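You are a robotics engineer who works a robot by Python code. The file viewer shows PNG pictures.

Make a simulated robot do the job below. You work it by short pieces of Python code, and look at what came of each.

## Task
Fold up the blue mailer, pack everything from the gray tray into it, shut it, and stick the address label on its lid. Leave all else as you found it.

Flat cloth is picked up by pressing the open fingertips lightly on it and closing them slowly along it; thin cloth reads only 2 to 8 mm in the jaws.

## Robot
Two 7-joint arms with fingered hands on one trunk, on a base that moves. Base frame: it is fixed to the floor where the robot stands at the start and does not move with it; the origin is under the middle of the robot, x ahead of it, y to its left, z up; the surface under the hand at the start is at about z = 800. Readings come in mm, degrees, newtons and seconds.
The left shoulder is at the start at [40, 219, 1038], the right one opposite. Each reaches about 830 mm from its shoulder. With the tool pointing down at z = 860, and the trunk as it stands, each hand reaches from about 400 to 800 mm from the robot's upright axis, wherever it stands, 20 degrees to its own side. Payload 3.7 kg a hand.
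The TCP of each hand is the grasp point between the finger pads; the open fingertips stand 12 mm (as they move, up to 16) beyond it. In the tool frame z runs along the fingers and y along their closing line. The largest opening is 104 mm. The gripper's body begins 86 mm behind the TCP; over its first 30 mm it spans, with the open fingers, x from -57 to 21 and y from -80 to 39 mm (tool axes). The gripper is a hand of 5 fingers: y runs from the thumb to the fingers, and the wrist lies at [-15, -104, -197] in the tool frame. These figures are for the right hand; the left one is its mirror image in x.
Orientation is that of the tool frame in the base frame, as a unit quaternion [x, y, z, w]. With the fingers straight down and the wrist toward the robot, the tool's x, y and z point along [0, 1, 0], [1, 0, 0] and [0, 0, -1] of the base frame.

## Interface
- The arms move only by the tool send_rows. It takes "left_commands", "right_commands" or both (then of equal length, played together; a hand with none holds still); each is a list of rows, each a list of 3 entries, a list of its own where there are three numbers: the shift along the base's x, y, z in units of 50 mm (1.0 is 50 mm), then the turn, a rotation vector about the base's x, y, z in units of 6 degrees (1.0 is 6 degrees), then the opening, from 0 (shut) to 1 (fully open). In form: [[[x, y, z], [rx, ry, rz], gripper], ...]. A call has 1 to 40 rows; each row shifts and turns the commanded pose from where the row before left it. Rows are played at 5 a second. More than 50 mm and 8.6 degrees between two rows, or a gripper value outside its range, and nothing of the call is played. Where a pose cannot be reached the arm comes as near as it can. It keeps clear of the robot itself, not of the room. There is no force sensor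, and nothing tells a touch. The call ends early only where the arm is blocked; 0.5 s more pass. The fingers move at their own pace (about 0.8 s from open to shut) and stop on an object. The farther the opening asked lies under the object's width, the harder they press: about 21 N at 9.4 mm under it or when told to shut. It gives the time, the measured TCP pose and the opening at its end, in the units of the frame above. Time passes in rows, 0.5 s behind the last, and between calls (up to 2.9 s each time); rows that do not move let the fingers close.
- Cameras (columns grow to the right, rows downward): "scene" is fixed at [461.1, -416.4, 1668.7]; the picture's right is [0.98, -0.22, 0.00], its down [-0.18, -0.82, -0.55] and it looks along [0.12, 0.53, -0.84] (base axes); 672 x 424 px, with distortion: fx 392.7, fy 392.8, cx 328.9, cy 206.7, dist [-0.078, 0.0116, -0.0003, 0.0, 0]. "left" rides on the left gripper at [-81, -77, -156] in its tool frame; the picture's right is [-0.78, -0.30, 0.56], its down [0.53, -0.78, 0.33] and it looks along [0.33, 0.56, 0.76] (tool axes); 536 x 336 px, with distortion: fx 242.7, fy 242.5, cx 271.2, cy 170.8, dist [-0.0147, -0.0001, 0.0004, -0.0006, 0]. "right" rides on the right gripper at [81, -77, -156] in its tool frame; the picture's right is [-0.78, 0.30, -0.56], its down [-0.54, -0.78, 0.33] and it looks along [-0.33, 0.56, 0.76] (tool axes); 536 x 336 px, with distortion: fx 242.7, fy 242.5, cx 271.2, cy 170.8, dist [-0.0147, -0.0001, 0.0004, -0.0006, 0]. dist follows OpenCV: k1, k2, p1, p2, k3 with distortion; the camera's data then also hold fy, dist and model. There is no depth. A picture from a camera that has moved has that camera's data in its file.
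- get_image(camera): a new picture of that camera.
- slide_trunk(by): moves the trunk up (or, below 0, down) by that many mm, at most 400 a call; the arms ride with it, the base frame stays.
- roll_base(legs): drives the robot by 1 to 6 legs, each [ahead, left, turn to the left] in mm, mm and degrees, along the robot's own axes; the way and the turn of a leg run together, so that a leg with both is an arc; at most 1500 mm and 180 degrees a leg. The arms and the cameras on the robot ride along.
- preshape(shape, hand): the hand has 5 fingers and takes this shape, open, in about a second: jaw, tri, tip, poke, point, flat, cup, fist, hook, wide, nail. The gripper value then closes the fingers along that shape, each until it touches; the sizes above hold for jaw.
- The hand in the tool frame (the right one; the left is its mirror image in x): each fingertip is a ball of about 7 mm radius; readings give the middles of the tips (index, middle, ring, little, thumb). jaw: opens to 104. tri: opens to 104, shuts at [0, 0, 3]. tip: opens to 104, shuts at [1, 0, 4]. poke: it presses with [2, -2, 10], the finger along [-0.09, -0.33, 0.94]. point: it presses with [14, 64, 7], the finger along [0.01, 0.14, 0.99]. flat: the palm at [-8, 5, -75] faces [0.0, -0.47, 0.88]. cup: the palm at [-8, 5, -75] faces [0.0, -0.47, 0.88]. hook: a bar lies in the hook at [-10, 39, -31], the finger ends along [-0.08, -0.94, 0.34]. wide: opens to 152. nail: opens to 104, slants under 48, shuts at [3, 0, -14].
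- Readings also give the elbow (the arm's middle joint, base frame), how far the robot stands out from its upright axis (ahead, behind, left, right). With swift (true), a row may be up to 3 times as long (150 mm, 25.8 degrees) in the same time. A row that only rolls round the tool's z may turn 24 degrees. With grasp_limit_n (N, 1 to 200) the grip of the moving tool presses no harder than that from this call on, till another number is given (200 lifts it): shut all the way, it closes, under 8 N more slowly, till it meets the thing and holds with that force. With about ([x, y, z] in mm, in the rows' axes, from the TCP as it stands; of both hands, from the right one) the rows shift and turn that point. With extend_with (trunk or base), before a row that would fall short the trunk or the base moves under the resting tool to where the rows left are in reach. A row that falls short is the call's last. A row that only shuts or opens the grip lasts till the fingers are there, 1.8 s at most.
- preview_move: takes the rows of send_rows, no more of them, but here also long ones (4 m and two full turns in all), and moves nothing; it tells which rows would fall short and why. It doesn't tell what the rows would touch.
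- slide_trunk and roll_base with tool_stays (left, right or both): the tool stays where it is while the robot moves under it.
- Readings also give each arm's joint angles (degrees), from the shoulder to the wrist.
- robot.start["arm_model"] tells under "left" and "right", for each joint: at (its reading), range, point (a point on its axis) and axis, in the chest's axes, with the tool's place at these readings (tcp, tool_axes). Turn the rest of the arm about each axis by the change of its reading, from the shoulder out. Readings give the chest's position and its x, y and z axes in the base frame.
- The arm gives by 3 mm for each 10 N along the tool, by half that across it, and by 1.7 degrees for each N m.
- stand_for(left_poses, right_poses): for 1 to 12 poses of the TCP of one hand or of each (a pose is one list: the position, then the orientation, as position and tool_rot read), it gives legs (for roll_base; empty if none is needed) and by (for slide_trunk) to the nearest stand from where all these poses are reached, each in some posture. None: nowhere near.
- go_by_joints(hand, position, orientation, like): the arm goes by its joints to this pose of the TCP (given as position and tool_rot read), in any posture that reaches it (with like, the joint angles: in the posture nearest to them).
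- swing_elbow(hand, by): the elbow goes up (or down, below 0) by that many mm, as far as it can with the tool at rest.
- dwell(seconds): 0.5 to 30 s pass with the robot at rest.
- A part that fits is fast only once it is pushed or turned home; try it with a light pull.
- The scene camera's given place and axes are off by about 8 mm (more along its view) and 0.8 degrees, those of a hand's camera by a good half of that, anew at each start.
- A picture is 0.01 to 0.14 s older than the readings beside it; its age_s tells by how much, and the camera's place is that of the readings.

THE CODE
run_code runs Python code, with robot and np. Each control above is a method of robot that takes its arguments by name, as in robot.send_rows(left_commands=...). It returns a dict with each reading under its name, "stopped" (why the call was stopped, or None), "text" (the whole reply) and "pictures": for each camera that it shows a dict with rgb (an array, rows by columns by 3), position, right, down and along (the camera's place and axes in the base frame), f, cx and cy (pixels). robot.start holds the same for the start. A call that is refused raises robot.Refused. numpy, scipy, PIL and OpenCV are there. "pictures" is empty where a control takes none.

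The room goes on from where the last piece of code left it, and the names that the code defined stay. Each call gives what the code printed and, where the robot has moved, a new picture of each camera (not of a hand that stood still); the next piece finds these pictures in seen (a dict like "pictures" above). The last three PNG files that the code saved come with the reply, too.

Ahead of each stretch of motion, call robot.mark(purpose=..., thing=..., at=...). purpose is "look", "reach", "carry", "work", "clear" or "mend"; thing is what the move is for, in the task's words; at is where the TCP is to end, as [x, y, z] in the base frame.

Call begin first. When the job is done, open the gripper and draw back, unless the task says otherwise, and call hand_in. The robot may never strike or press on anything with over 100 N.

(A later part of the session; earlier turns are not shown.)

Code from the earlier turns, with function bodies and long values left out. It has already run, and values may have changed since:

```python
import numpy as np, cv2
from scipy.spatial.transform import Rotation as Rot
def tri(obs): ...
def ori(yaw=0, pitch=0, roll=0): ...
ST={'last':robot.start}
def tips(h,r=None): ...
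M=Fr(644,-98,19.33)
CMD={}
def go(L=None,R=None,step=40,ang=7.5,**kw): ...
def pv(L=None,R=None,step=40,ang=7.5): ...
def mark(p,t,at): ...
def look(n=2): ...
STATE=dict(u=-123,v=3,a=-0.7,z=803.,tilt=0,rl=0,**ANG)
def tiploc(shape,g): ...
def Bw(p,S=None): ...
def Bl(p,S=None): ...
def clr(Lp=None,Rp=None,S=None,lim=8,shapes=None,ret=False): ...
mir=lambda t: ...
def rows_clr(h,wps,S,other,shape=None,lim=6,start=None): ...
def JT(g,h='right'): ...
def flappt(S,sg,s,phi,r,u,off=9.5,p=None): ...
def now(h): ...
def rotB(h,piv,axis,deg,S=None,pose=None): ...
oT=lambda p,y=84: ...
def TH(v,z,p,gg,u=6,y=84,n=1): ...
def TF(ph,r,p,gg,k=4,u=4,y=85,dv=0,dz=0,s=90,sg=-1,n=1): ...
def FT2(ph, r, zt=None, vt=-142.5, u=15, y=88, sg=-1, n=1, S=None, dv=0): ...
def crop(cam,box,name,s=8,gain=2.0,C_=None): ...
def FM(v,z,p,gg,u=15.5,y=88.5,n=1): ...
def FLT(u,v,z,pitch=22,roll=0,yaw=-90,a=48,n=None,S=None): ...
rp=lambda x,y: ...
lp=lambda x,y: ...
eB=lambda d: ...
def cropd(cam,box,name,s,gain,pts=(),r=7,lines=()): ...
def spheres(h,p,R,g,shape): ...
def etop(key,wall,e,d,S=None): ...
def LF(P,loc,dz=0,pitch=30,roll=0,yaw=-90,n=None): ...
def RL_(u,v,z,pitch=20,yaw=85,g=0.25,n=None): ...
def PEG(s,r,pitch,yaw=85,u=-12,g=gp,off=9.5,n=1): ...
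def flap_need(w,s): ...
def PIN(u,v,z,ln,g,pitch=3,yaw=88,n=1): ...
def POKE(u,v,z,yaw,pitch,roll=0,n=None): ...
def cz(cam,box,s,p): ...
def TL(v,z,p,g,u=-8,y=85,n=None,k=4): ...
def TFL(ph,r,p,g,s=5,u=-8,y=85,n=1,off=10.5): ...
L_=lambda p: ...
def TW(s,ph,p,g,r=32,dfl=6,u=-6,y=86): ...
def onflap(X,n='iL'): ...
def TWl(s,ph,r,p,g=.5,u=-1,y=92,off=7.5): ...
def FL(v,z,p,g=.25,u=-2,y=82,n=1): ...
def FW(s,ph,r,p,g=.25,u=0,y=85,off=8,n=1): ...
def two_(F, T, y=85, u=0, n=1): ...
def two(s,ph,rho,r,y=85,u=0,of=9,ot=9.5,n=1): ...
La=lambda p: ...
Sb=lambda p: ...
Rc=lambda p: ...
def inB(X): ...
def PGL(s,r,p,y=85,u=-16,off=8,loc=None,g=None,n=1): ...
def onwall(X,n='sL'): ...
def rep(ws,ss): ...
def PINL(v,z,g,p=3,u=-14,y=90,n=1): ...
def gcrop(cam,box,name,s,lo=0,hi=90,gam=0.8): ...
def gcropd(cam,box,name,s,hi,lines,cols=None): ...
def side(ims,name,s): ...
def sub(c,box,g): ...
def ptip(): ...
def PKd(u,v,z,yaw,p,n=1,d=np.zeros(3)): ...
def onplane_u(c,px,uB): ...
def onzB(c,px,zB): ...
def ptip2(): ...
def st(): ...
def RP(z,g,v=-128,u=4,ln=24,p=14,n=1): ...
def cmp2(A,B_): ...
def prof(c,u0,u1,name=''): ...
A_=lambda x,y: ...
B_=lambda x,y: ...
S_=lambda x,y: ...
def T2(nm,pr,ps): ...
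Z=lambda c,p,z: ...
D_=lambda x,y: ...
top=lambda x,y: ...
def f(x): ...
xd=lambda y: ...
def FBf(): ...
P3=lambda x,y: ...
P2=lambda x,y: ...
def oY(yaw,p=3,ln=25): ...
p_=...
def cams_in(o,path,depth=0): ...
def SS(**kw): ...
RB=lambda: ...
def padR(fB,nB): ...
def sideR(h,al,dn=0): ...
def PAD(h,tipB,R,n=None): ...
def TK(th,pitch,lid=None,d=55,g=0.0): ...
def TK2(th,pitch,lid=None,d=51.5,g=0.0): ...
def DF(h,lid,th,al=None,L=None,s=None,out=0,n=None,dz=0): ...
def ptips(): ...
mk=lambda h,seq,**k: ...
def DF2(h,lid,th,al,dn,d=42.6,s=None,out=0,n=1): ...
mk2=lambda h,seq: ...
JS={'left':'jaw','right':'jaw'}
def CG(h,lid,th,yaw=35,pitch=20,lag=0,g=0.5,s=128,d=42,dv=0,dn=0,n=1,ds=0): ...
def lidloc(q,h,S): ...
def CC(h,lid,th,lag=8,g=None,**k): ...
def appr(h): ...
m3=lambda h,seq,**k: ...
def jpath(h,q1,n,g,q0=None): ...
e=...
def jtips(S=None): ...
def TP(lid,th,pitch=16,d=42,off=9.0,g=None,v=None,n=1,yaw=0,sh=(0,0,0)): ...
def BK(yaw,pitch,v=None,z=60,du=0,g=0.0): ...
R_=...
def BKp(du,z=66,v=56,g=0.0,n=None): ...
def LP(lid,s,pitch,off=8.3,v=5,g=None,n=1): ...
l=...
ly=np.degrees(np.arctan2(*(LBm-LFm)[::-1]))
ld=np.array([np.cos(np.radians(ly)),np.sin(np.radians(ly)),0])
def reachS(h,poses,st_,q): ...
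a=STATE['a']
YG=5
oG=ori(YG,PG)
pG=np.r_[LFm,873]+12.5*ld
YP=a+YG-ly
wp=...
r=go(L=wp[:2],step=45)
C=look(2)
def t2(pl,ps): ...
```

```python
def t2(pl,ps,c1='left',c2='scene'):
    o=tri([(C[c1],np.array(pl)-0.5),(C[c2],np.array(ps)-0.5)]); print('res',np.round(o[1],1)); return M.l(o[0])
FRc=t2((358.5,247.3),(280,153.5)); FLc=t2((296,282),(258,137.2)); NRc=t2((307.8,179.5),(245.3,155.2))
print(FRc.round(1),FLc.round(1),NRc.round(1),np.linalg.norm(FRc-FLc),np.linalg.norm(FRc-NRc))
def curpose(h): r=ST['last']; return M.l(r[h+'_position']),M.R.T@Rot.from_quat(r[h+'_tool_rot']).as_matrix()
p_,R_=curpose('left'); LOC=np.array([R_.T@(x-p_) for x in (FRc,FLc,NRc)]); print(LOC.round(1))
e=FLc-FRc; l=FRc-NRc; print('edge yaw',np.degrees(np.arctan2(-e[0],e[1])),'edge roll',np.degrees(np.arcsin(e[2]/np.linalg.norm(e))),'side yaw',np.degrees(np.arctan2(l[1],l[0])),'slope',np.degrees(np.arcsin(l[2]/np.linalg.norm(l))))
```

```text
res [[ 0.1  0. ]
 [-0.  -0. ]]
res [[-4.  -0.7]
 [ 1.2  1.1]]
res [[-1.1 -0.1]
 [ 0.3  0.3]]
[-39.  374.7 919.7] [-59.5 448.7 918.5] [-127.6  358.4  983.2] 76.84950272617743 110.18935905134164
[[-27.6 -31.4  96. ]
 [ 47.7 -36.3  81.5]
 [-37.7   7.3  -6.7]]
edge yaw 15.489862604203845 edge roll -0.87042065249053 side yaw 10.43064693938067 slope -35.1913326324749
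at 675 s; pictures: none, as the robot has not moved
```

```python
YP=a-9
wp=[([-115,200,990],ori(-3,76),0.0),(Bw([-45,45,175]),ori(YP+1,76),0.0),(Bw([-22,-17,158]),ori(YP,76),0.0,3)]
rows_clr('left',wp,STATE,CMD['right'],shape='jaw',lim=20)
r=go(L=wp,step=45)
print(r['left_fingertips'])
C=look(3)
crop('left',(200,130,440,336),'a.png',5,1.2,C)
crop('scene',(330,240,500,420),'b.png',6,1.0,C)
crop('right',(0,0,300,336),'c.png',3,1.1,C)
```

```text
0 
1 
2 
3 
4 
5 
6 
7 
8 
9 
10 
11 
12 
13 
14 
15 
t 679.3 stopped None base [53.0, -331.8, 19.5] chest [54.3, -329.0, 1040.6]
  left M [ -26.1 -139.5  961. ] w 0.9 tri q [83, 4, -107, 87, -33, -82, 113]
  right M [  13.2 -260.6  971. ] w 48.1 jaw q [97, 50, -86, 73, 109, -48, -21]
  err left [1.4 0.3 0.5] [0.2 0.2 0.2] tips [[-22.4, -149.0, 968.6], [-20.4, -131.9, 966.8], [-24.9, -140.0, 956.4]]
[[-8.5, 8.7, 3.5], [8.7, 6.6, 2.4], [25.4, -3.4, -66.4], [37.2, -5.1, -71.4], [-0.2, -4.2, 2.3]]
at 679 s; pictures: scene, left, a.png, b.png, c.png
```

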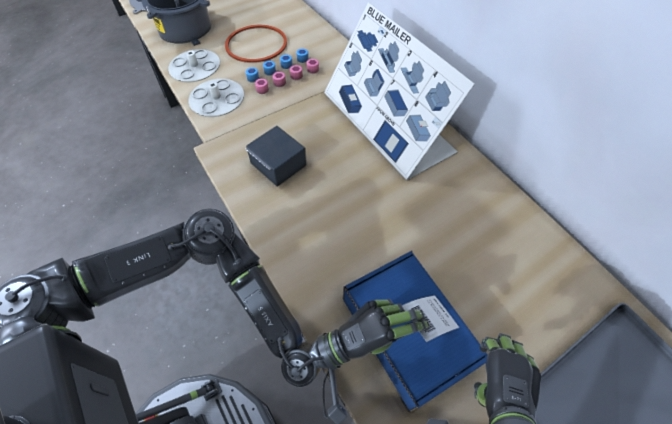

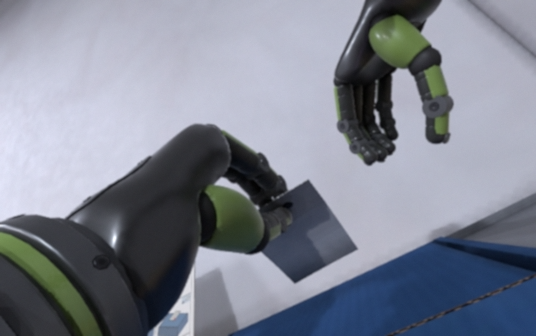

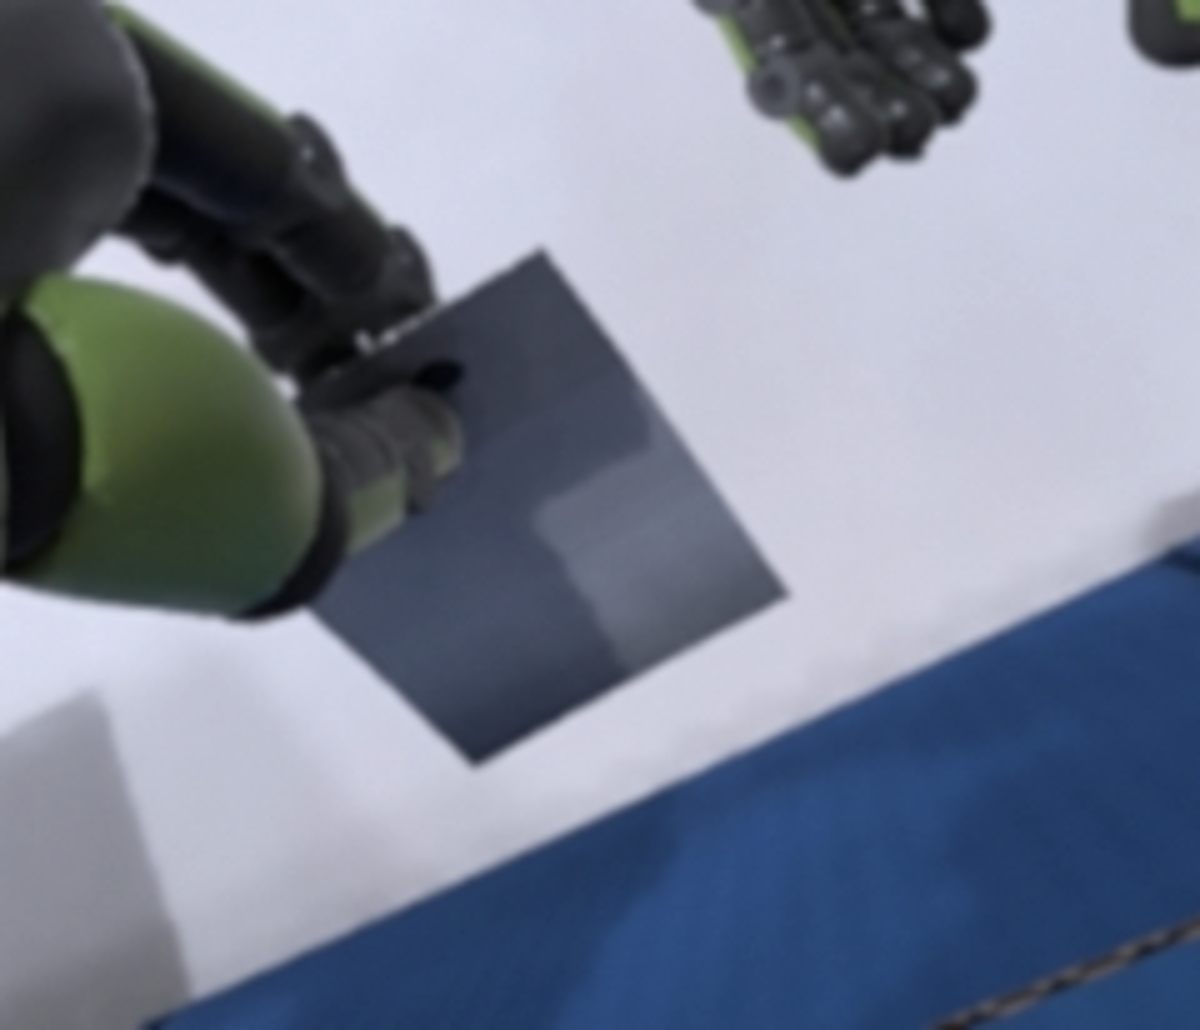

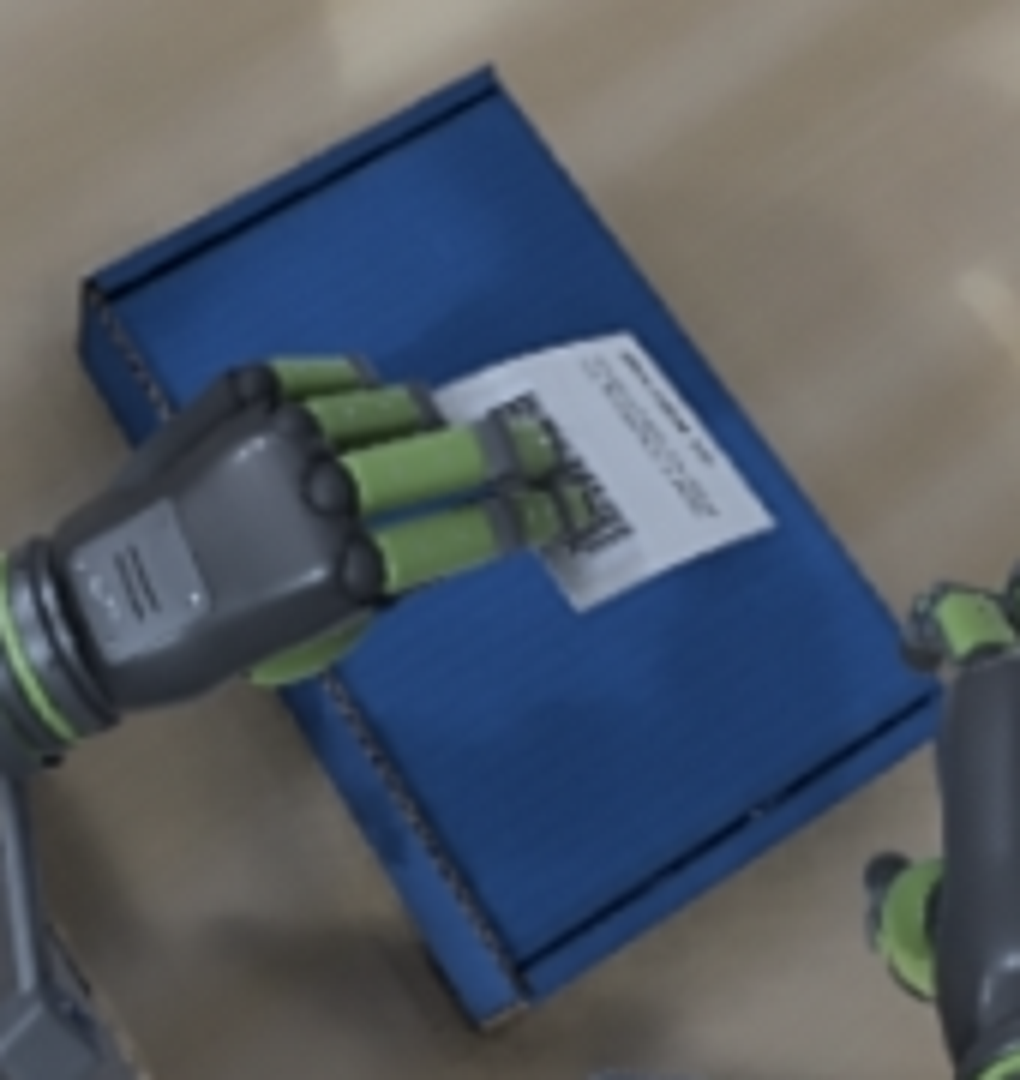

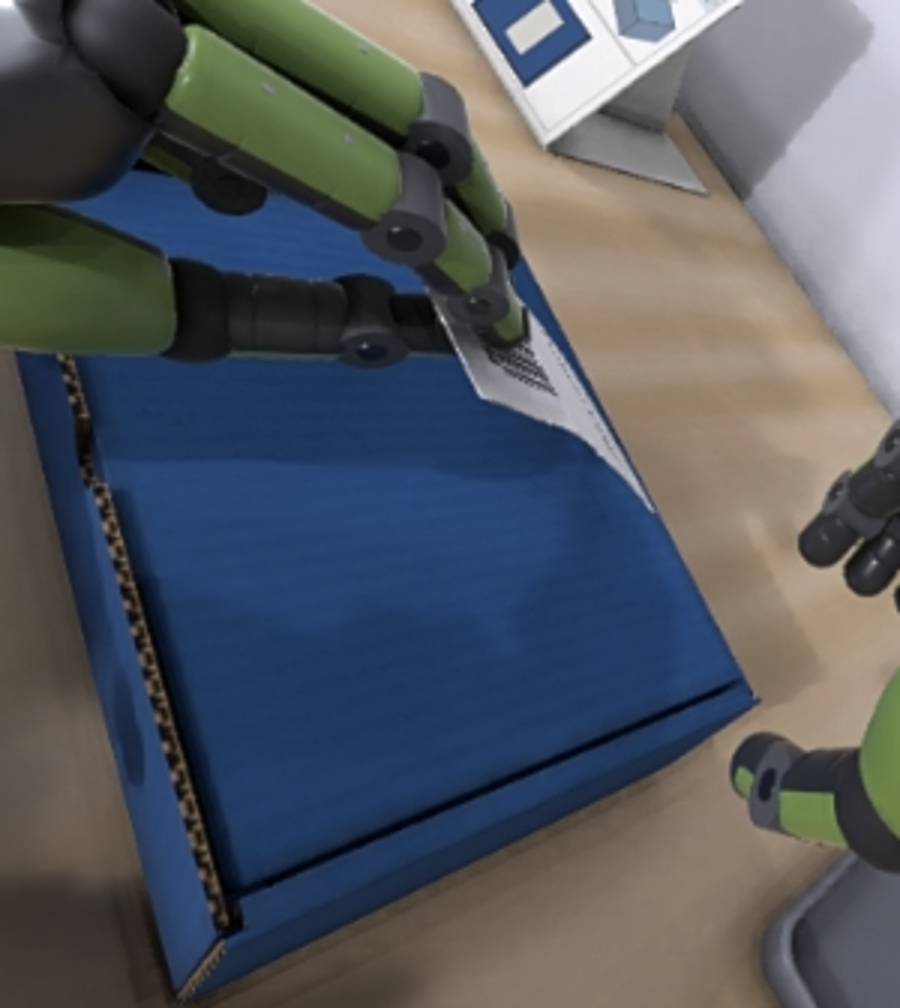

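```python
def t3(**kw):
    o=tri([(C[k],np.array(v)-0.5) for k,v in kw.items()]); return M.l(o[0]),np.abs(o[1]).max().round(1)
P={}
for nm,kw in dict(FR=dict(left=(358.2,248.6),scene=(459.3,327.5),right=(218,171)),FL=dict(left=(295,283.6),scene=(434.8,295.7)),NR=dict(left=(308.4,179.2),scene=(426.5,342.2),right=(160,133)),FR2=dict(left=(358.2,248.6),scene=(459.3,327.5))).items():
    P[nm],e=t3(**kw); print(nm,Bl(P[nm]).round(1),e)
e=Bl(P['FL'])-Bl(P['FR2']); print('edge yaw',np.degrees(np.arctan2(-e[0],e[1])),'roll',np.degrees(np.arcsin(e[2]/np.linalg.norm(e))),np.linalg.norm(e))
l=Bl(P['FR'])-Bl(P['NR']); print('side yaw',np.degrees(np.arctan2(l[1],l[0])),np.linalg.norm(l))
print('TCP',Bl(curpose('left')[0]).round(1))
for px in ((330+490/6,240+65/6),(330+84/6,240+280/6),(330+525/6,240+1003/6)): print(Bl(Z(C['scene'],np.array(px)-0.5,881.5)).round(1))
for px in ((757/3,701/3),(228/3,938/3)): print(Bl(Z(C['right'],np.array(px)-0.5,881.5)).round(1))
```

```text
FR [ 58.2 -55.5 102.6] 0.7
FL [57.1 20.1 99.1] 1.1
NR [-33.6 -54.  165.3] 1.8
FR2 [ 58.  -55.4 102.6] 0.7
edge yaw 0.6604830872065601 roll -2.667911610086527 75.6597598068834
side yaw -0.9219217119346499 111.20409169033776
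TCP [-20.6 -16.6 158.5]
[ 83.1 133.6  79. ]
[-88.4 133.6  79. ]
[ -88.2 -130.4   79. ]
[  83.2 -131.8   79. ]
[ -84.4 -131.2   79. ]
at 679 s; pictures: none, as the robot has not moved
```

```python
def LH(u,z,pitch,v=-20.3,g=0.0,n=1):
    R=Rot.from_rotvec(RB()[:,0]*np.radians(2.4)).as_matrix()@ori(YP,pitch)
    return (Bw([u,v,z]),R,g,n)
wp=[LH(-24,146,76),LH(-25.5,137,76),LH(-31,127,75,v=-19.8),LH(-35.5,118,74,v=-19.3),LH(-38.5,112,72,v=-19)]
STATE.update(lid=91,dL=90,dR=90,tuck=90)
clr(wp[-1],None,STATE,15,JS); clr((wp[-1][0],wp[-1][1],0.2),None,STATE,15,JS)
pv(L=wp)
r=go(L=wp)
C=look(3)
crop('left',(200,130,440,336),'a.png',5,1.2,C)
TG=[Bw([x,y,79]) for x,y in ((55.5,-58),(55.5,19.5),(-58.5,19.5),(-58.5,-58),(55.5,-58))]
cropd('scene',(330,240,500,420),'b.png',6,1.0,lines=[TG])
cropd('right',(0,0,300,336),'c.png',3,1.1,lines=[TG])
```

```text
LR 111 index/index | l:f thenar13 | l:lid thenar13,thumbP15 | l:tuck thenar15
LR 104 index/index | l:f thenar10,thumbP12 | l:lid thenar11,thumbP9,thumb8 | l:tuck thenar12,thumbP13
5 every row is in reach
left fingertips at the last pose, as now bent (base frame): [[656.0, -253.0, 921.0], [653.0, -236.0, 920.0], [583.0, -230.0, 933.0], [576.0, -218.0, 933.0], [650.0, -245.0, 910.0]]
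t 680.7 stopped None base [53.0, -331.8, 19.5] chest [54.1, -329.7, 1040.0]
  left M [ -45.  -143.   913.5] w 0.9 tri q [80, 3, -109, 89, -32, -83, 111]
  right M [  13.2 -260.7  971.1] w 48.1 jaw q [98, 49, -86, 73, 109, -48, -21]
  err left [-0.9 -2.  -1. ] [-0.1 -0.1 -0.1] tips [[-40.9, -152.9, 920.3], [-38.9, -135.6, 919.4], [-44.1, -143.2, 908.8]]
at 681 s; pictures: scene, left, a.png, b.png, c.png
```

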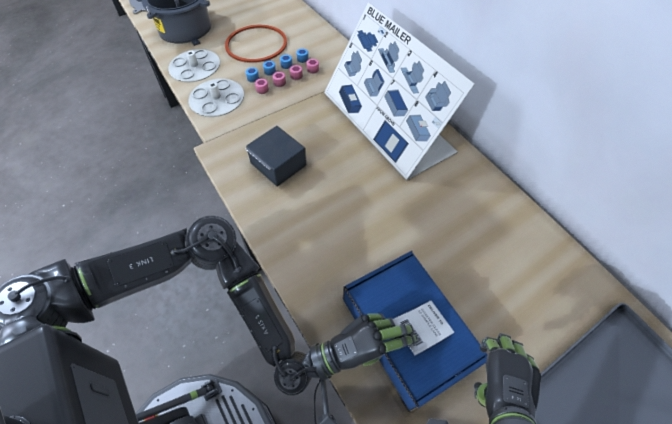

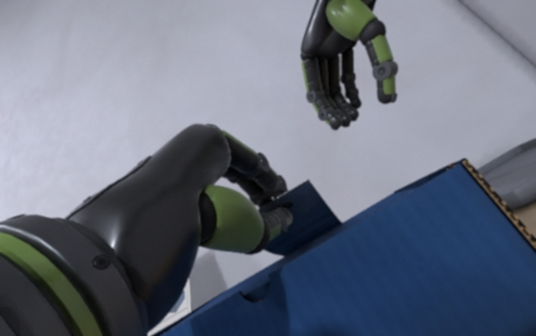

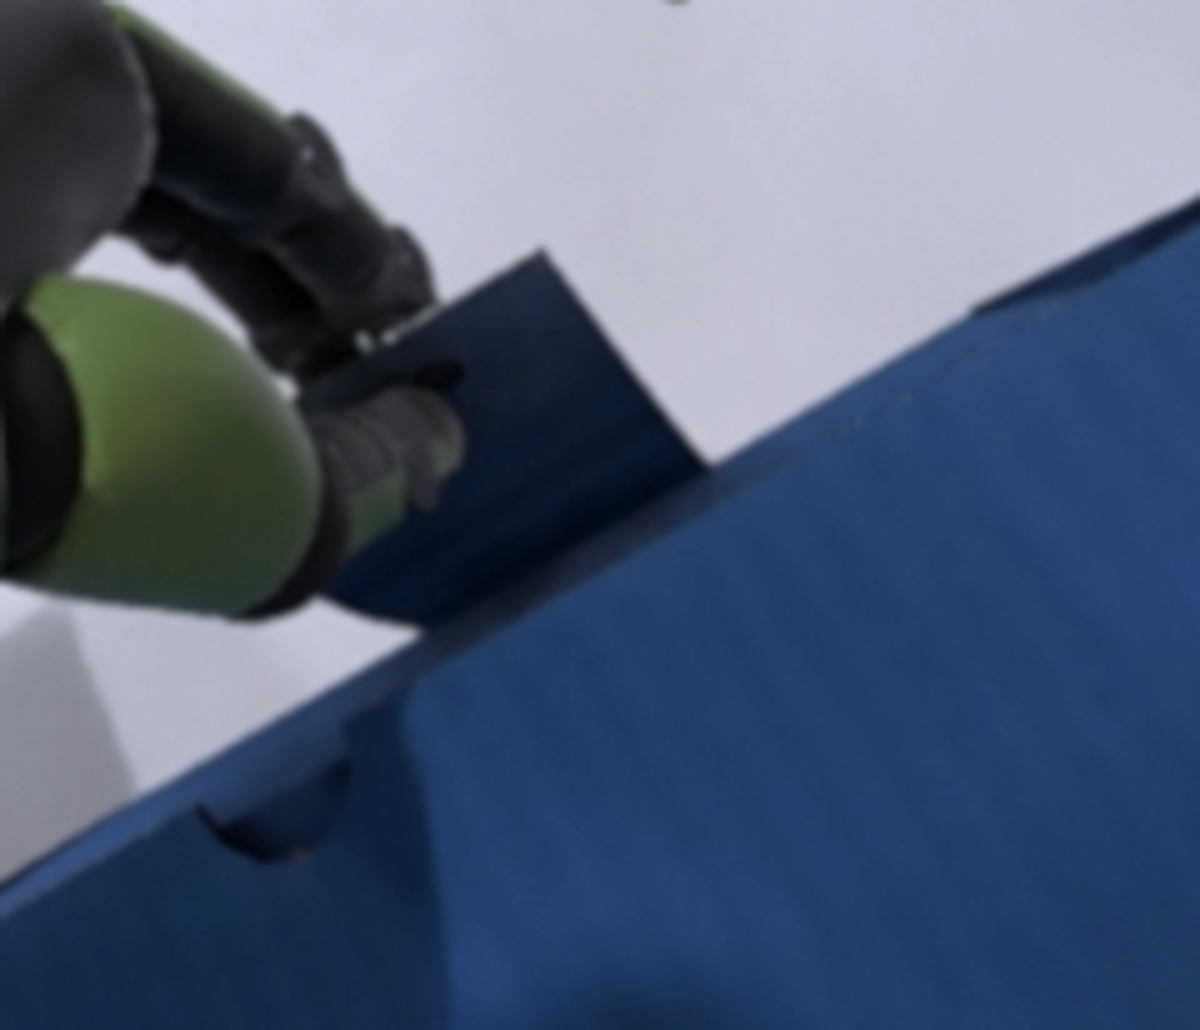

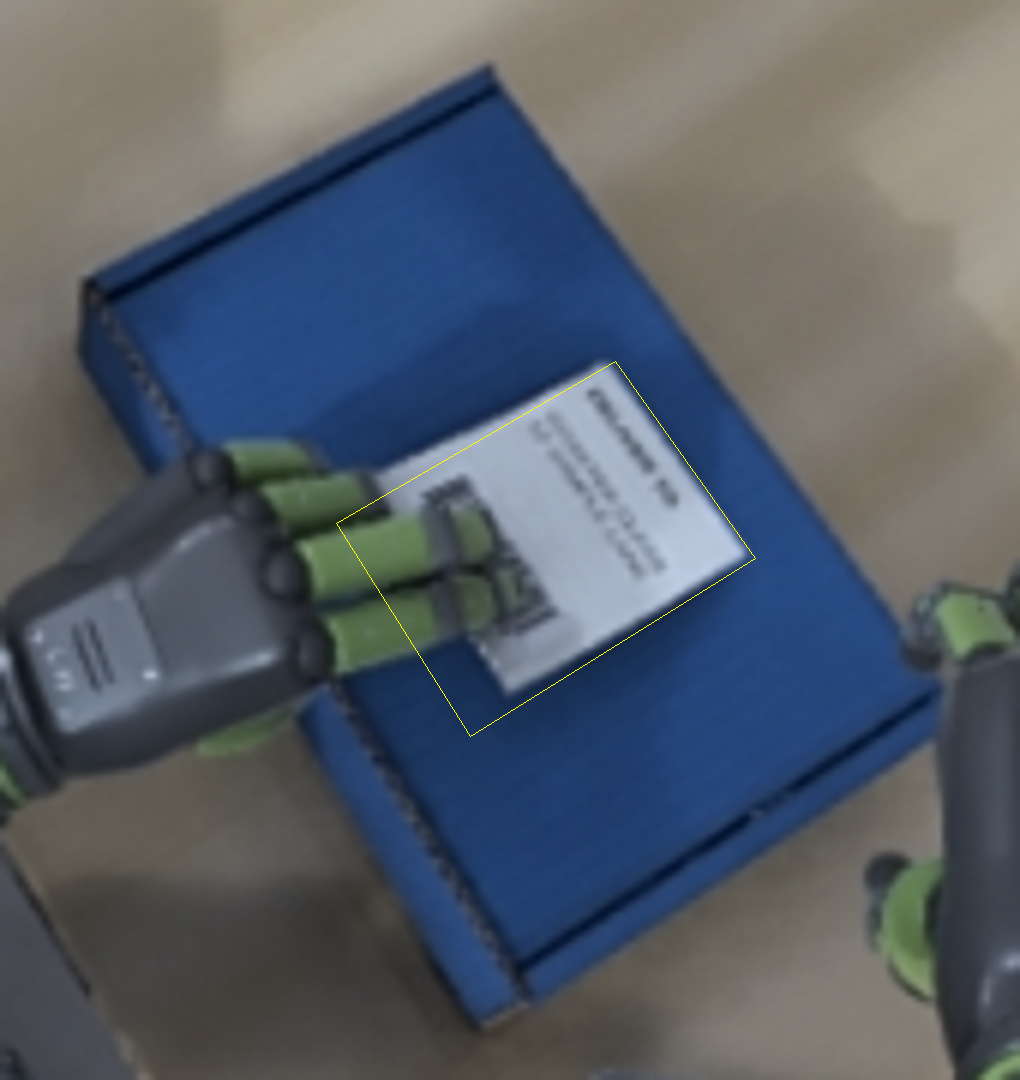

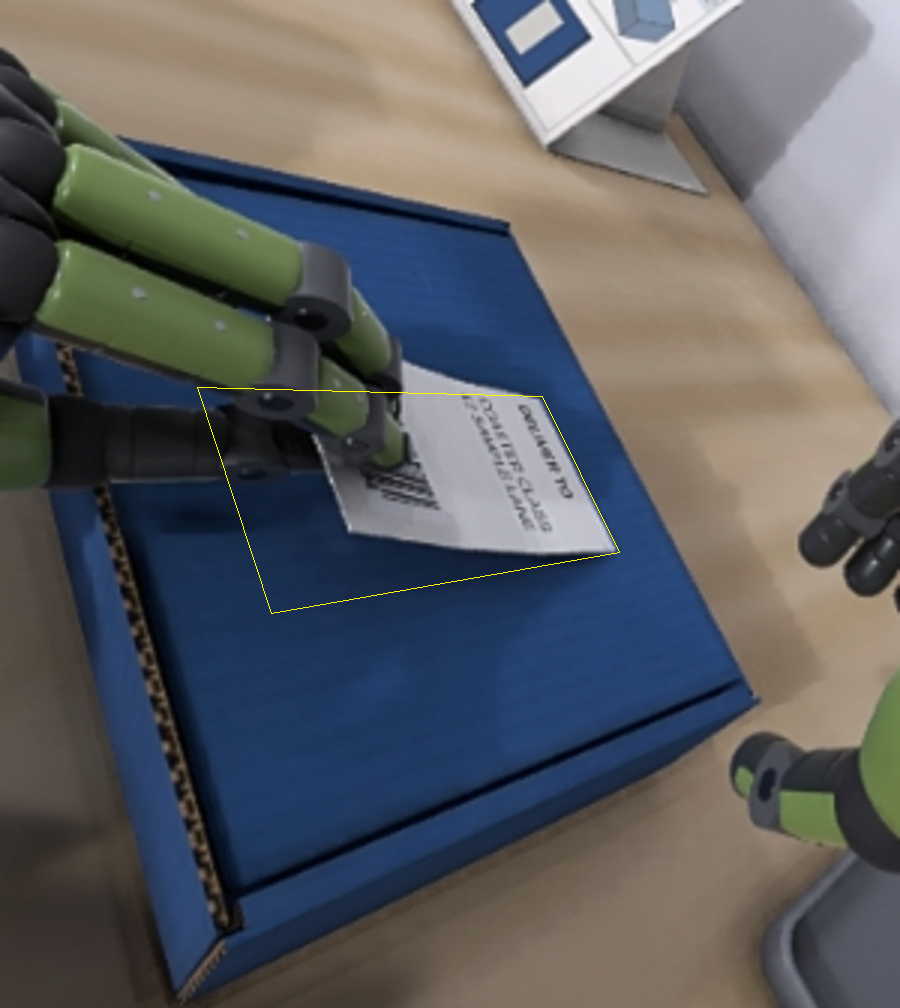

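```python
gP=0.8
def PRS(u,v,z,yaw=55,pitch=-7,g=gP,n=None):
    R=ori(a+yaw,pitch); t=JT(g,'right'); p=Bw([u,v,z])-R@((t[0]+t[1])/2)
    return (p,R,g) if n is None else (p,R,g,n)
wpR=[PRS(42,-70,135,50,2),PRS(39,-22,112,55,-7),PRS(39,-21,92,n=2),PRS(39,-21,83,n=2)]
rows_clr('right',wpR,STATE,CMD['left'],lim=14)
q=wpR[-1]; print(Bl(q[0]+JT(gP)@q[1].T).round(0))
pv(R=wpR+[PRS(-50,-21,83)])
```

```text
0 
1 
2 
3 
4 
5 
6 r:lid index6,middle5,ring9
7 r:lid index2,middle1,ring5
8 r:lid index-3,middle-4,ring0,thumb11
[[ 32. -16.  83.]
 [ 46. -26.  83.]
 [ 61. -34.  86.]
 [ 73. -43. 104.]
 [-19. -99.  96.]]
12 every row is in reach
right fingertips at the last pose, as now bent (base frame): [[625.0, -265.0, 888.0], [641.0, -269.0, 888.0], [657.0, -275.0, 892.0], [673.0, -277.0, 903.0], [611.0, -326.0, 896.0]]
at 681 s; pictures: scene
```

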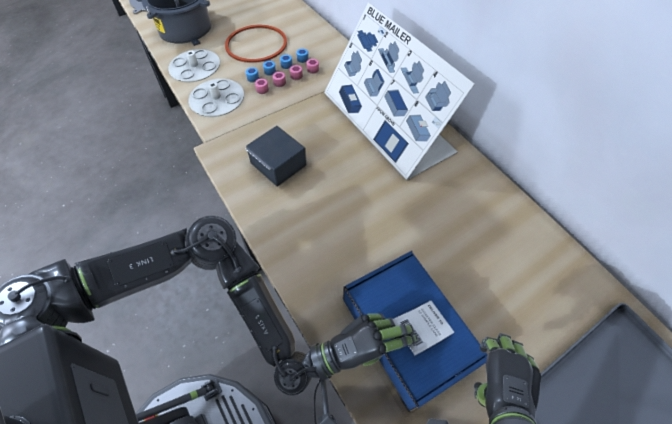

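```python
wpR=[PRS(44,-70,135,50,2),PRS(42,-21,112,55,-7),PRS(42,-19,93,n=2),PRS(42,-19,82.5,n=2)]
mark('work','address label',wpR[-1][0])
r=go(R=wpR)
print(Bl(M.l(tips('right'))).round(1),r['right_fingertips'])
C=look(2)
cropd('scene',(330,240,500,420),'b.png',6,1.0,lines=[TG])
cropd('right',(60,40,400,336),'c.png',3,1.1,lines=[TG])
```

```text
t 683.0 stopped None base [53.0, -331.8, 19.5] chest [54.0, -329.6, 1039.6]
  left M [ -42.1 -141.8  914.2] w 1.0 tri q [80, 3, -109, 88, -32, -83, 111]
  right M [   5.6 -182.8  897.9] w 81.6 jaw q [98, 27, -92, 53, 109, -68, -28]
  err right [ 0.8 -1.3  3.4] [ 0.5 -0.3 -0.2] tips [[31.0, -140.7, 889.0], [44.3, -152.4, 889.5], [-25.9, -221.6, 900.5]]
[[ 36.4 -14.6  86.5]
 [ 50.3 -25.6  87. ]
 [ 64.6 -34.6  89.6]
 [ 77.9 -41.4 105.1]
 [-15.9 -98.6  98. ]] [[6.2, 49.4, 3.4], [-11.5, 48.4, 3.0], [-28.4, 49.0, 0.3], [-43.2, 49.3, -15.4], [0.6, -50.0, 3.0]]
at 683 s; pictures: scene, right, b.png, c.png
```

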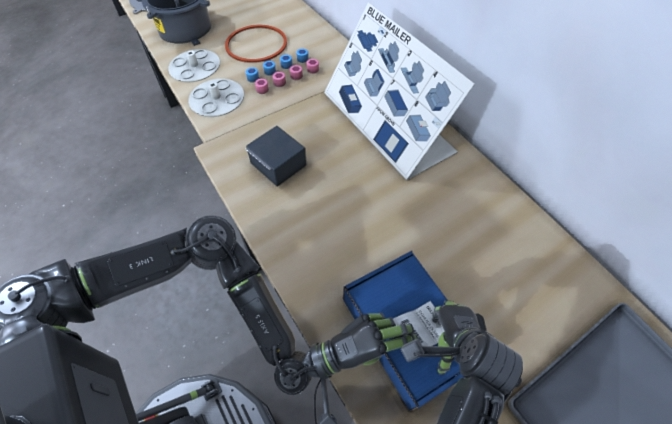

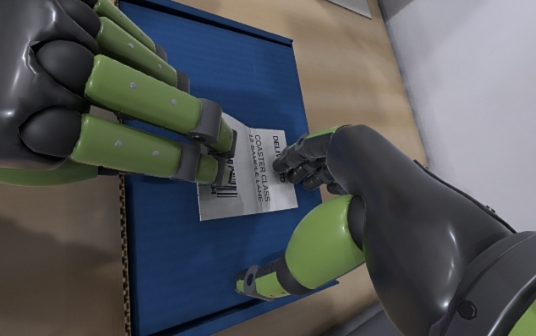

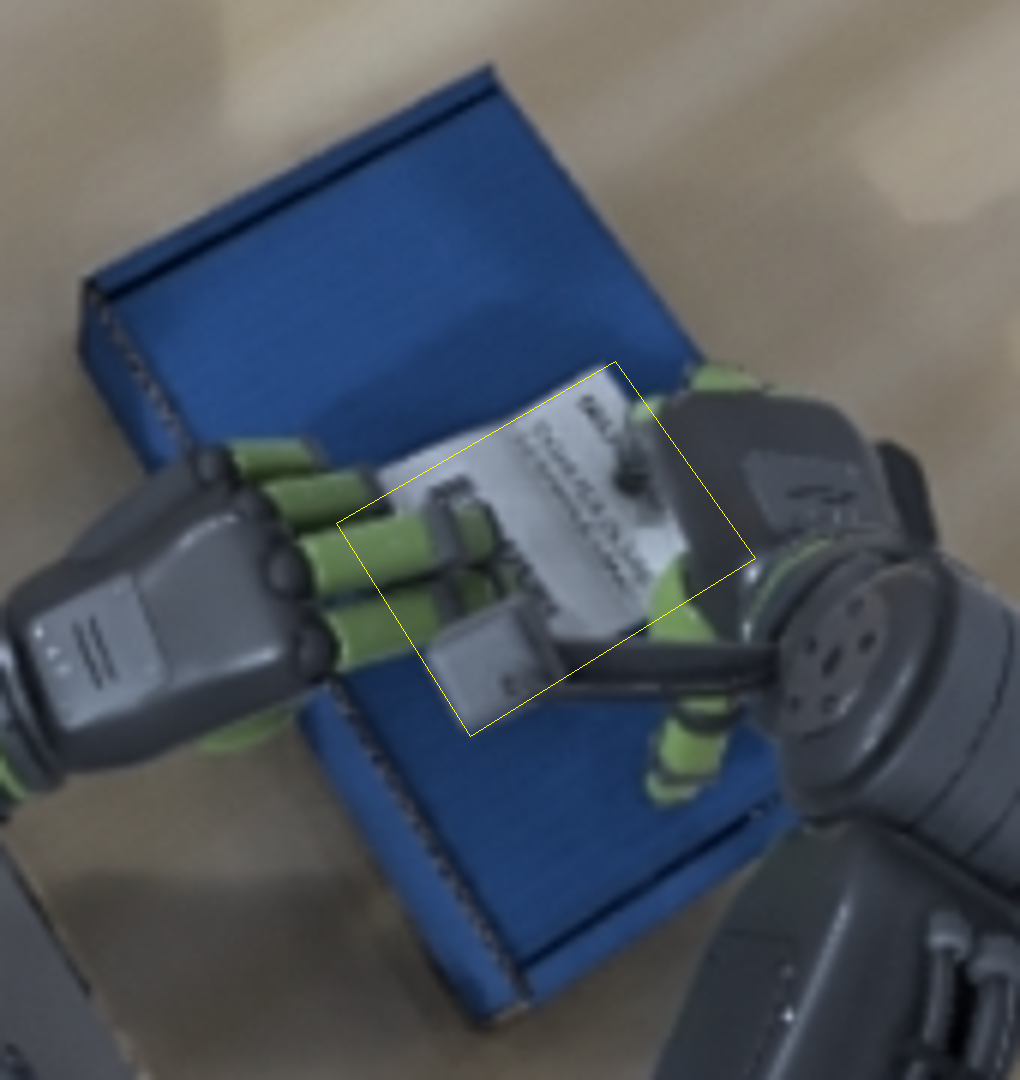

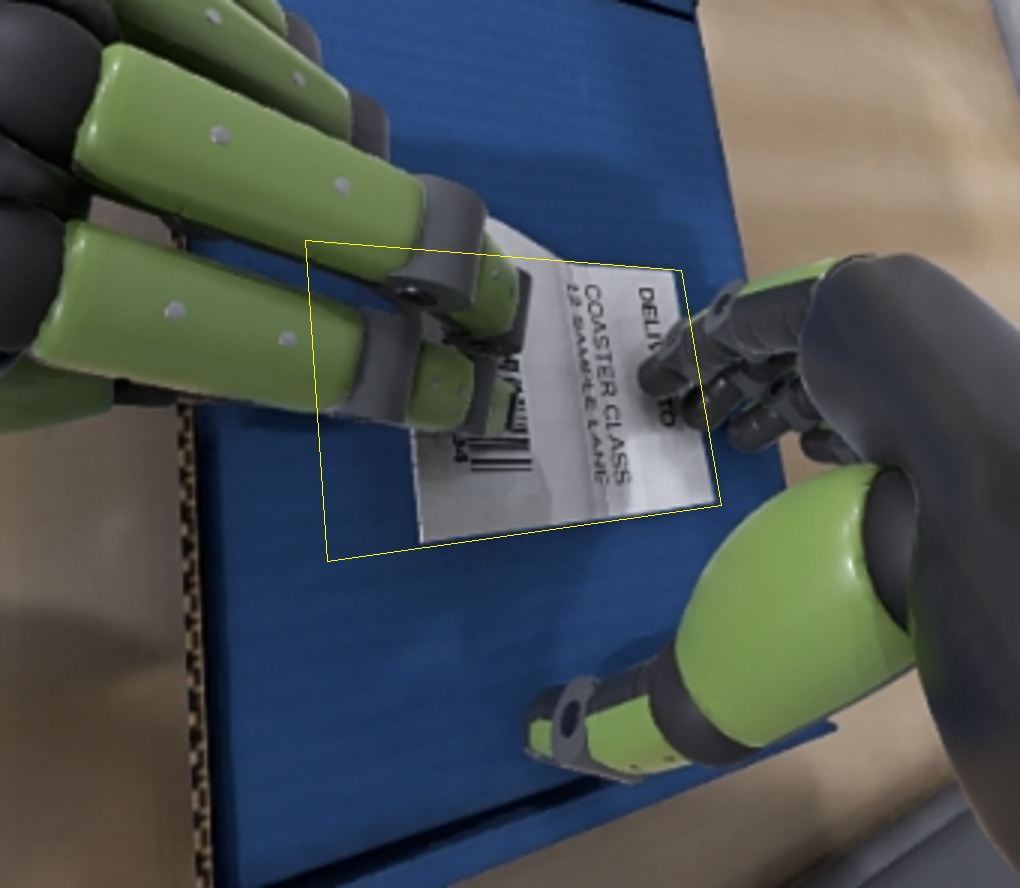

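```python
C=look(2)
print(ST['last']['text'] if isinstance(ST['last'],dict) and 'text' in ST['last'] else ST['last'])
cropd('scene',(330,240,500,420),'s1.png',5,1.3,lines=[TG])
```

```text
time_s: 683.0
left_position: [651.2, -245.7, 914.2]
left_tool_rot: [0.546, 0.599, 0.45, 0.376]
left_gripper_width: 1.0
left_shape: tri
left_fingertips: [[-8.5, 8.7, 3.5], [8.7, 6.6, 2.4], [25.4, -3.4, -66.4], [37.2, -5.1, -71.4], [-0.2, -4.2, 2.3]]
left_joint angles: [80.3, 3.3, -109.0, 88.5, -32.4, -83.2, 110.8]
left_elbow: [311.4, -8.7, 978.4]
right_position: [709.8, -268.6, 897.9]
right_tool_rot: [0.165, 0.985, -0.055, -0.01]
right_gripper_width: 81.6
right_shape: jaw
right_fingertips: [[6.2, 49.4, 3.4], [-11.5, 48.4, 3.0], [-28.4, 49.0, 0.3], [-43.2, 49.3, -15.4], [0.6, -50.0, 3.0]]
right_joint angles: [97.9, 26.7, -92.4, 52.9, 108.7, -67.7, -27.6]
right_elbow: [478.5, -544.5, 1079.3]
right joints allow a turn about the tool's z of: [130.0, -20.0]
trunk travel left (down, up): [-278.0, 194.0]
robot x, y, heading: [53.0, -331.8, 19.5]
stands out: [715.0, 408.0, 281.0, 410.0]
chest position: [54.0, -329.6, 1039.6]
chest axes: [[0.944, 0.3299, -0.0023], [-0.3299, 0.944, 0.0011], [0.0025, -0.0003, 1.0]]
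at 683 s; pictures: s1.png
```

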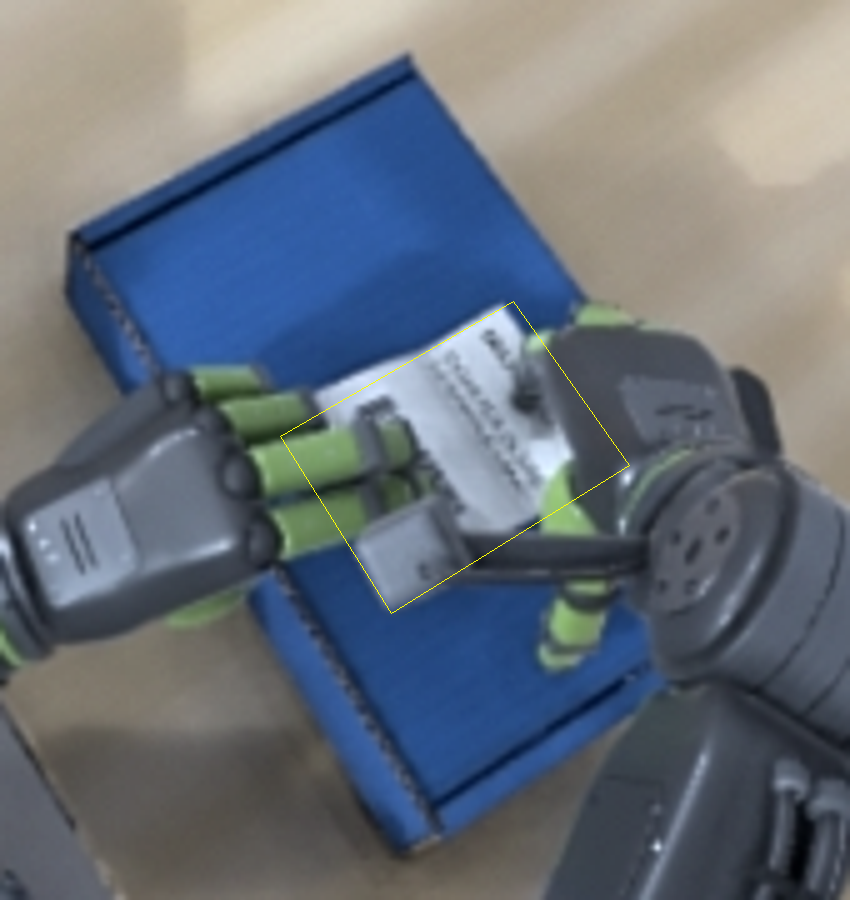

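```python
cropd('left',(0,0,536,336),'l1.png',2,1.2,lines=[TG])
cropd('right',(0,0,536,336),'r1.png',2,1.2,lines=[TG])
print(Bl(tips('left')).round(1)); print(Bl(tips('right')).round(1))
print(Bl(CMD['left'][0]),CMD['left'][2],Bl(CMD['right'][0]),CMD['right'][2])
```

```text
[[669.  -92.6 118.5]
 [664.3 -75.9 117.6]
 [594.  -72.1 130.3]
 [586.7 -61.4 130.7]
 [662.3 -84.8 107. ]]
[[ 728.6  -56.    86.5]
 [ 745.3  -61.8   87. ]
 [ 761.9  -65.5   89.6]
 [ 776.7  -67.6  105.1]
 [ 707.  -152.6   98. ]]
[-38.5 -19.  112. ] 0.0 [ 12.53573216 -56.7207184   91.99601624] 0.8
at 683 s; pictures: l1.png, r1.png
```

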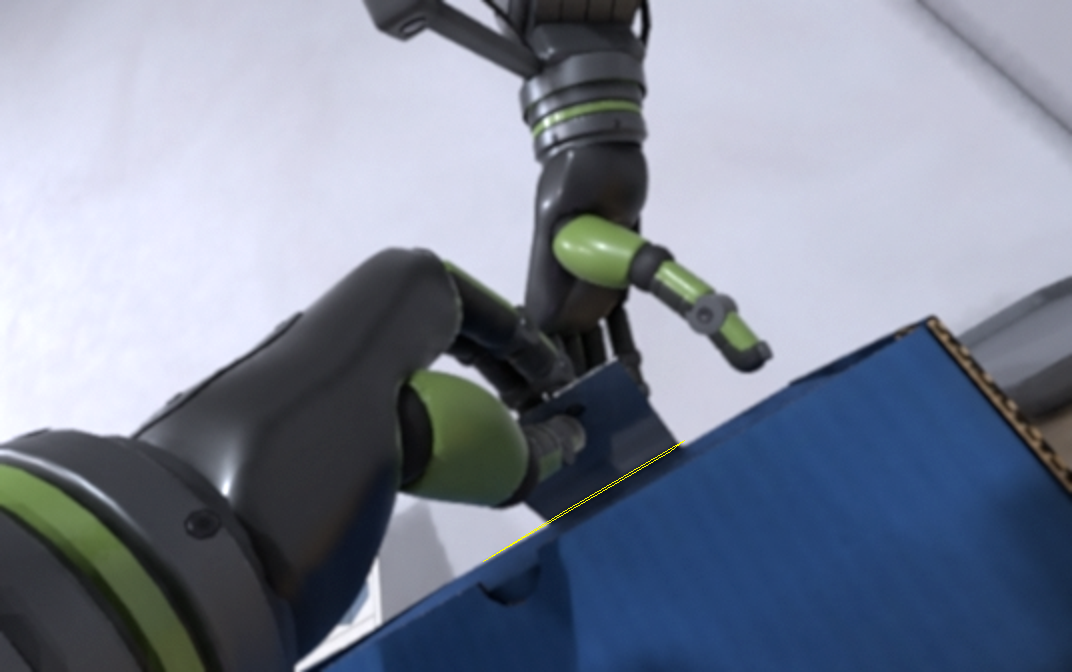

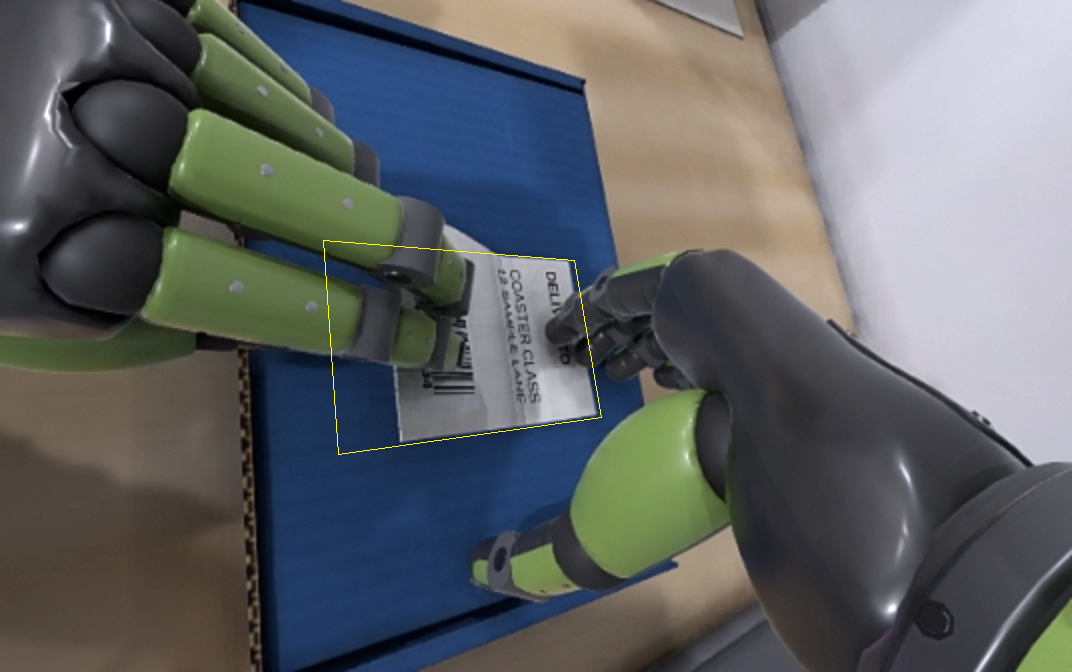

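```python
print(Bl(M.l(tips('left'))).round(1))
def LT(u,v,z,pitch,g,n=None):
    R=ori(YP,pitch); t=tiploc('tri',g)*[-1,1,1]; p=Bw([u,v,z])-R@t[4]
    return (p,R,g) if n is None else (p,R,g,n)
try:
    print(tiploc('tri',0.25).round(1))
except Exception as e: print(e)
for pit in (72,62,55):
    P=LT(-96.5,-19,60,pit,0.25)
    t=tiploc('tri',0.25)*[-1,1,1]
    print(pit,Bl(P[0]).round(1),Bl(P[0]+t@P[1].T).round(1).tolist())
    for u in (42,0,-50):
        clr(P,PRS(u,-20,83),STATE,12)
```

```text
[[-31.9 -29.3 118.5]
 [-30.9 -12.  117.6]
 [-95.9  14.8 130.3]
 [-99.2  27.3 130.7]
 [-35.7 -19.9 107. ]]
[[  6.   20.    3.8]
 [-11.   20.    4. ]
 [-27.2  21.    0. ]
 [-42.2  21.8 -13.8]
 [  0.  -21.    2.8]]
72 [-92.7 -19.6  80.8] [[-84.0, -27.1, 98.7], [-81.1, -10.3, 98.6], [-82.0, 6.3, 100.8], [-92.3, 23.1, 105.8], [-96.5, -19.0, 60.0]]
LR 83 index/thumb | l:f thumb1 | l:tuck thumb5 | r:lid index-3,middle-4,ring0,thumb11
LR 60 middle/index | l:f thumb1 | l:tuck thumb5 | r:lid index-2,middle-3,ring1,thumb11
LR 10 middle/index | l:f thumb1 | l:tuck thumb5 | r:lid index-2,middle-3,ring1
62 [-89.2 -20.2  79.8] [[-77.6, -28.1, 95.7], [-74.7, -11.3, 95.6], [-75.2, 5.2, 98.4], [-84.5, 21.9, 105.5], [-96.5, -19.0, 60.0]]
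LR 78 index/thumb | l:f thumb1 | l:lid index11,middle11 | l:tuck thumb5 | r:lid index-3,middle-4,ring0,thumb11
LR 53 middle/index | l:f thumb1 | l:lid index11,middle11 | l:tuck thumb5 | r:lid index-2,middle-3,ring1,thumb11
LR 4 middle/index | l:f thumb1 | l:lid index11,middle11 | l:tuck thumb5 | r:lid index-2,middle-3,ring1
55 [-86.8 -20.5  78.8] [[-73.4, -28.7, 93.0], [-70.5, -12.0, 92.9], [-70.7, 4.5, 96.0], [-79.0, 21.0, 104.5], [-96.5, -19.0, 60.0]]
LR 75 index/thumb | l:f thumb1 | l:lid index8,middle8,ring11 | l:tuck thumb5 | r:lid index-3,middle-4,ring0,thumb11
LR 49 middle/index | l:f thumb1 | l:lid index8,middle8,ring11 | l:tuck thumb5 | r:lid index-2,middle-3,ring1,thumb11
LR -1 middle/index | l:f thumb1 | l:lid index8,middle8,ring11 | l:tuck thumb5 | r:lid index-2,middle-3,ring1
at 683 s; pictures: none, as the robot has not moved
```

```python
def LS(u,v,z,pitch,g,n=None):
    R=ori(YP,pitch); t=tiploc('tri',g)*[-1,1,1]; p=Bw([u,v,z])-R@((t[0]+t[1])/2)
    return (p,R,g) if n is None else (p,R,g,n)
for pit in (72,62,55):
    P=LS(-97,-24,64,pit,0.05)
    t=tiploc('tri',0.05)*[-1,1,1]
    print(pit,Bl(P[0]).round(1),Bl(P[0]+t@P[1].T).round(1).tolist())
    for u in (42,-50):
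        clr(P,PRS(u,-20,83),STATE,25)
W=[LH(-38.5,112,72,v=-19,g=0.22,n=3),LH(-105,109,70,v=-20,g=0.22,n=3)]
pv(L=W+[LS(-104,-24,66,62,0.05,3),LS(-97,-24,64,62,0.05,1)])
```

```text
72 [-104.1  -25.4   56.1] [[-98.4, -32.4, 64.0], [-95.6, -15.6, 64.0], [-96.6, 0.8, 66.2], [-105.3, 17.4, 71.7], [-104.5, -25.3, 45.1]]
LR 95 index/thumb | l:f index3,middle0,ring1,little10,thumb9 | l:lid index13,middle11,ring10,little17 | l:tuck index7,middle4,ring5,little14,thumb13 | r:b ring17,little22 | r:lid index-3,middle-4,ring0,little18,thumb11 | r:dR thumb24 | r:iR thumb22
LR 28 middle/index | l:f index3,middle0,ring1,little10,thumb9 | l:lid index13,middle11,ring10,little17 | l:tuck index7,middle4,ring5,little14,thumb13 | r:f index22,thumb21 | r:lid index-2,middle-3,ring1,little19 | r:tuck index18,thumb25
62 [-105.3  -25.2   57.4] [[-98.4, -32.4, 64.0], [-95.6, -15.6, 64.0], [-96.2, 0.7, 66.7], [-103.8, 17.1, 74.1], [-107.7, -24.8, 46.6]]
LR 95 index/thumb | l:f index3,middle0,ring1,little8,thumb12 | l:lid index13,middle10,ring10,little15 | l:tuck index7,middle4,ring5,little12,thumb17 | r:b ring17,little22 | r:lid index-3,middle-4,ring0,little18,thumb11 | r:dR thumb24 | r:iR thumb22
LR 28 middle/index | l:f index3,middle0,ring1,little8,thumb12 | l:lid index13,middle10,ring10,little15 | l:tuck index7,middle4,ring5,little12,thumb17 | r:f index22,thumb21 | r:lid index-2,middle-3,ring1,little19 | r:tuck index18,thumb25
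55 [-106.   -25.1   58.4] [[-98.3, -32.4, 64.0], [-95.7, -15.6, 64.0], [-95.8, 0.7, 67.1], [-102.5, 16.9, 75.6], [-109.7, -24.5, 48.0]]
LR 95 index/thumb | l:f index3,middle0,ring0,little7,thumb14 | l:lid index13,middle9,ring9,little14 | l:tuck index7,middle4,ring5,little11,thumb19 | r:b ring17,little22 | r:lid index-3,middle-4,ring0,little18,thumb11 | r:dR thumb24 | r:iR thumb22
LR 27 middle/index | l:f index3,middle0,ring0,little7,thumb14 | l:lid index13,middle9,ring9,little14 | l:tuck index7,middle4,ring5,little11,thumb19 | r:f index22,thumb21 | r:lid index-2,middle-3,ring1,little19 | r:tuck index18,thumb25
10 every row is in reach
left fingertips at the last pose, as now bent (base frame): [[594.0, -277.0, 866.0], [591.0, -260.0, 864.0], [524.0, -253.0, 887.0], [517.0, -242.0, 888.0], [587.0, -270.0, 856.0]]
at 683 s; pictures: scene
```

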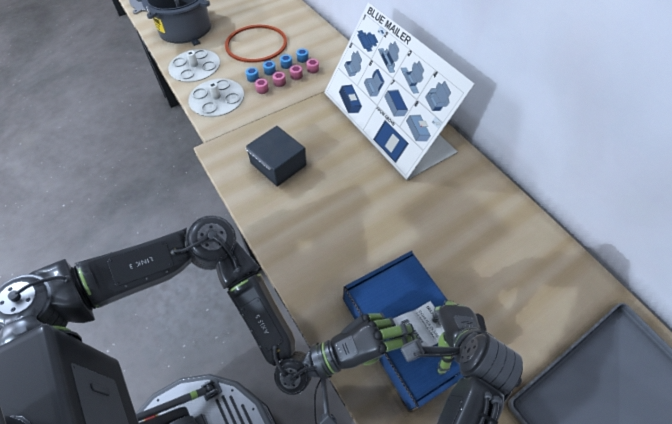

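```python
mark('clear','address label',W[-1][0])
r=go(L=W)
C=look(2)
cropd('scene',(330,240,500,420),'s1.png',5,1.3,lines=[TG])
cropd('right',(0,0,536,336),'r1.png',2,1.2,lines=[TG])
```

```text
t 685.5 stopped None base [53.0, -331.8, 19.5] chest [53.7, -329.7, 1041.9]
  left M [-110.2 -138.2  915.1] w 24.6 tri q [80, 4, -110, 102, -31, -94, 104]
  right M [   5.5 -183.1  897.9] w 82.4 jaw q [98, 27, -92, 53, 109, -68, -28]
  err left [0.3 0.  3.6] [ 0.3 -0.1  0.1] tips [[-102.4, -148.5, 929.8], [-98.7, -132.6, 930.3], [-113.7, -136.1, 895.1]]
at 685 s; pictures: scene, left, s1.png, r1.png
```

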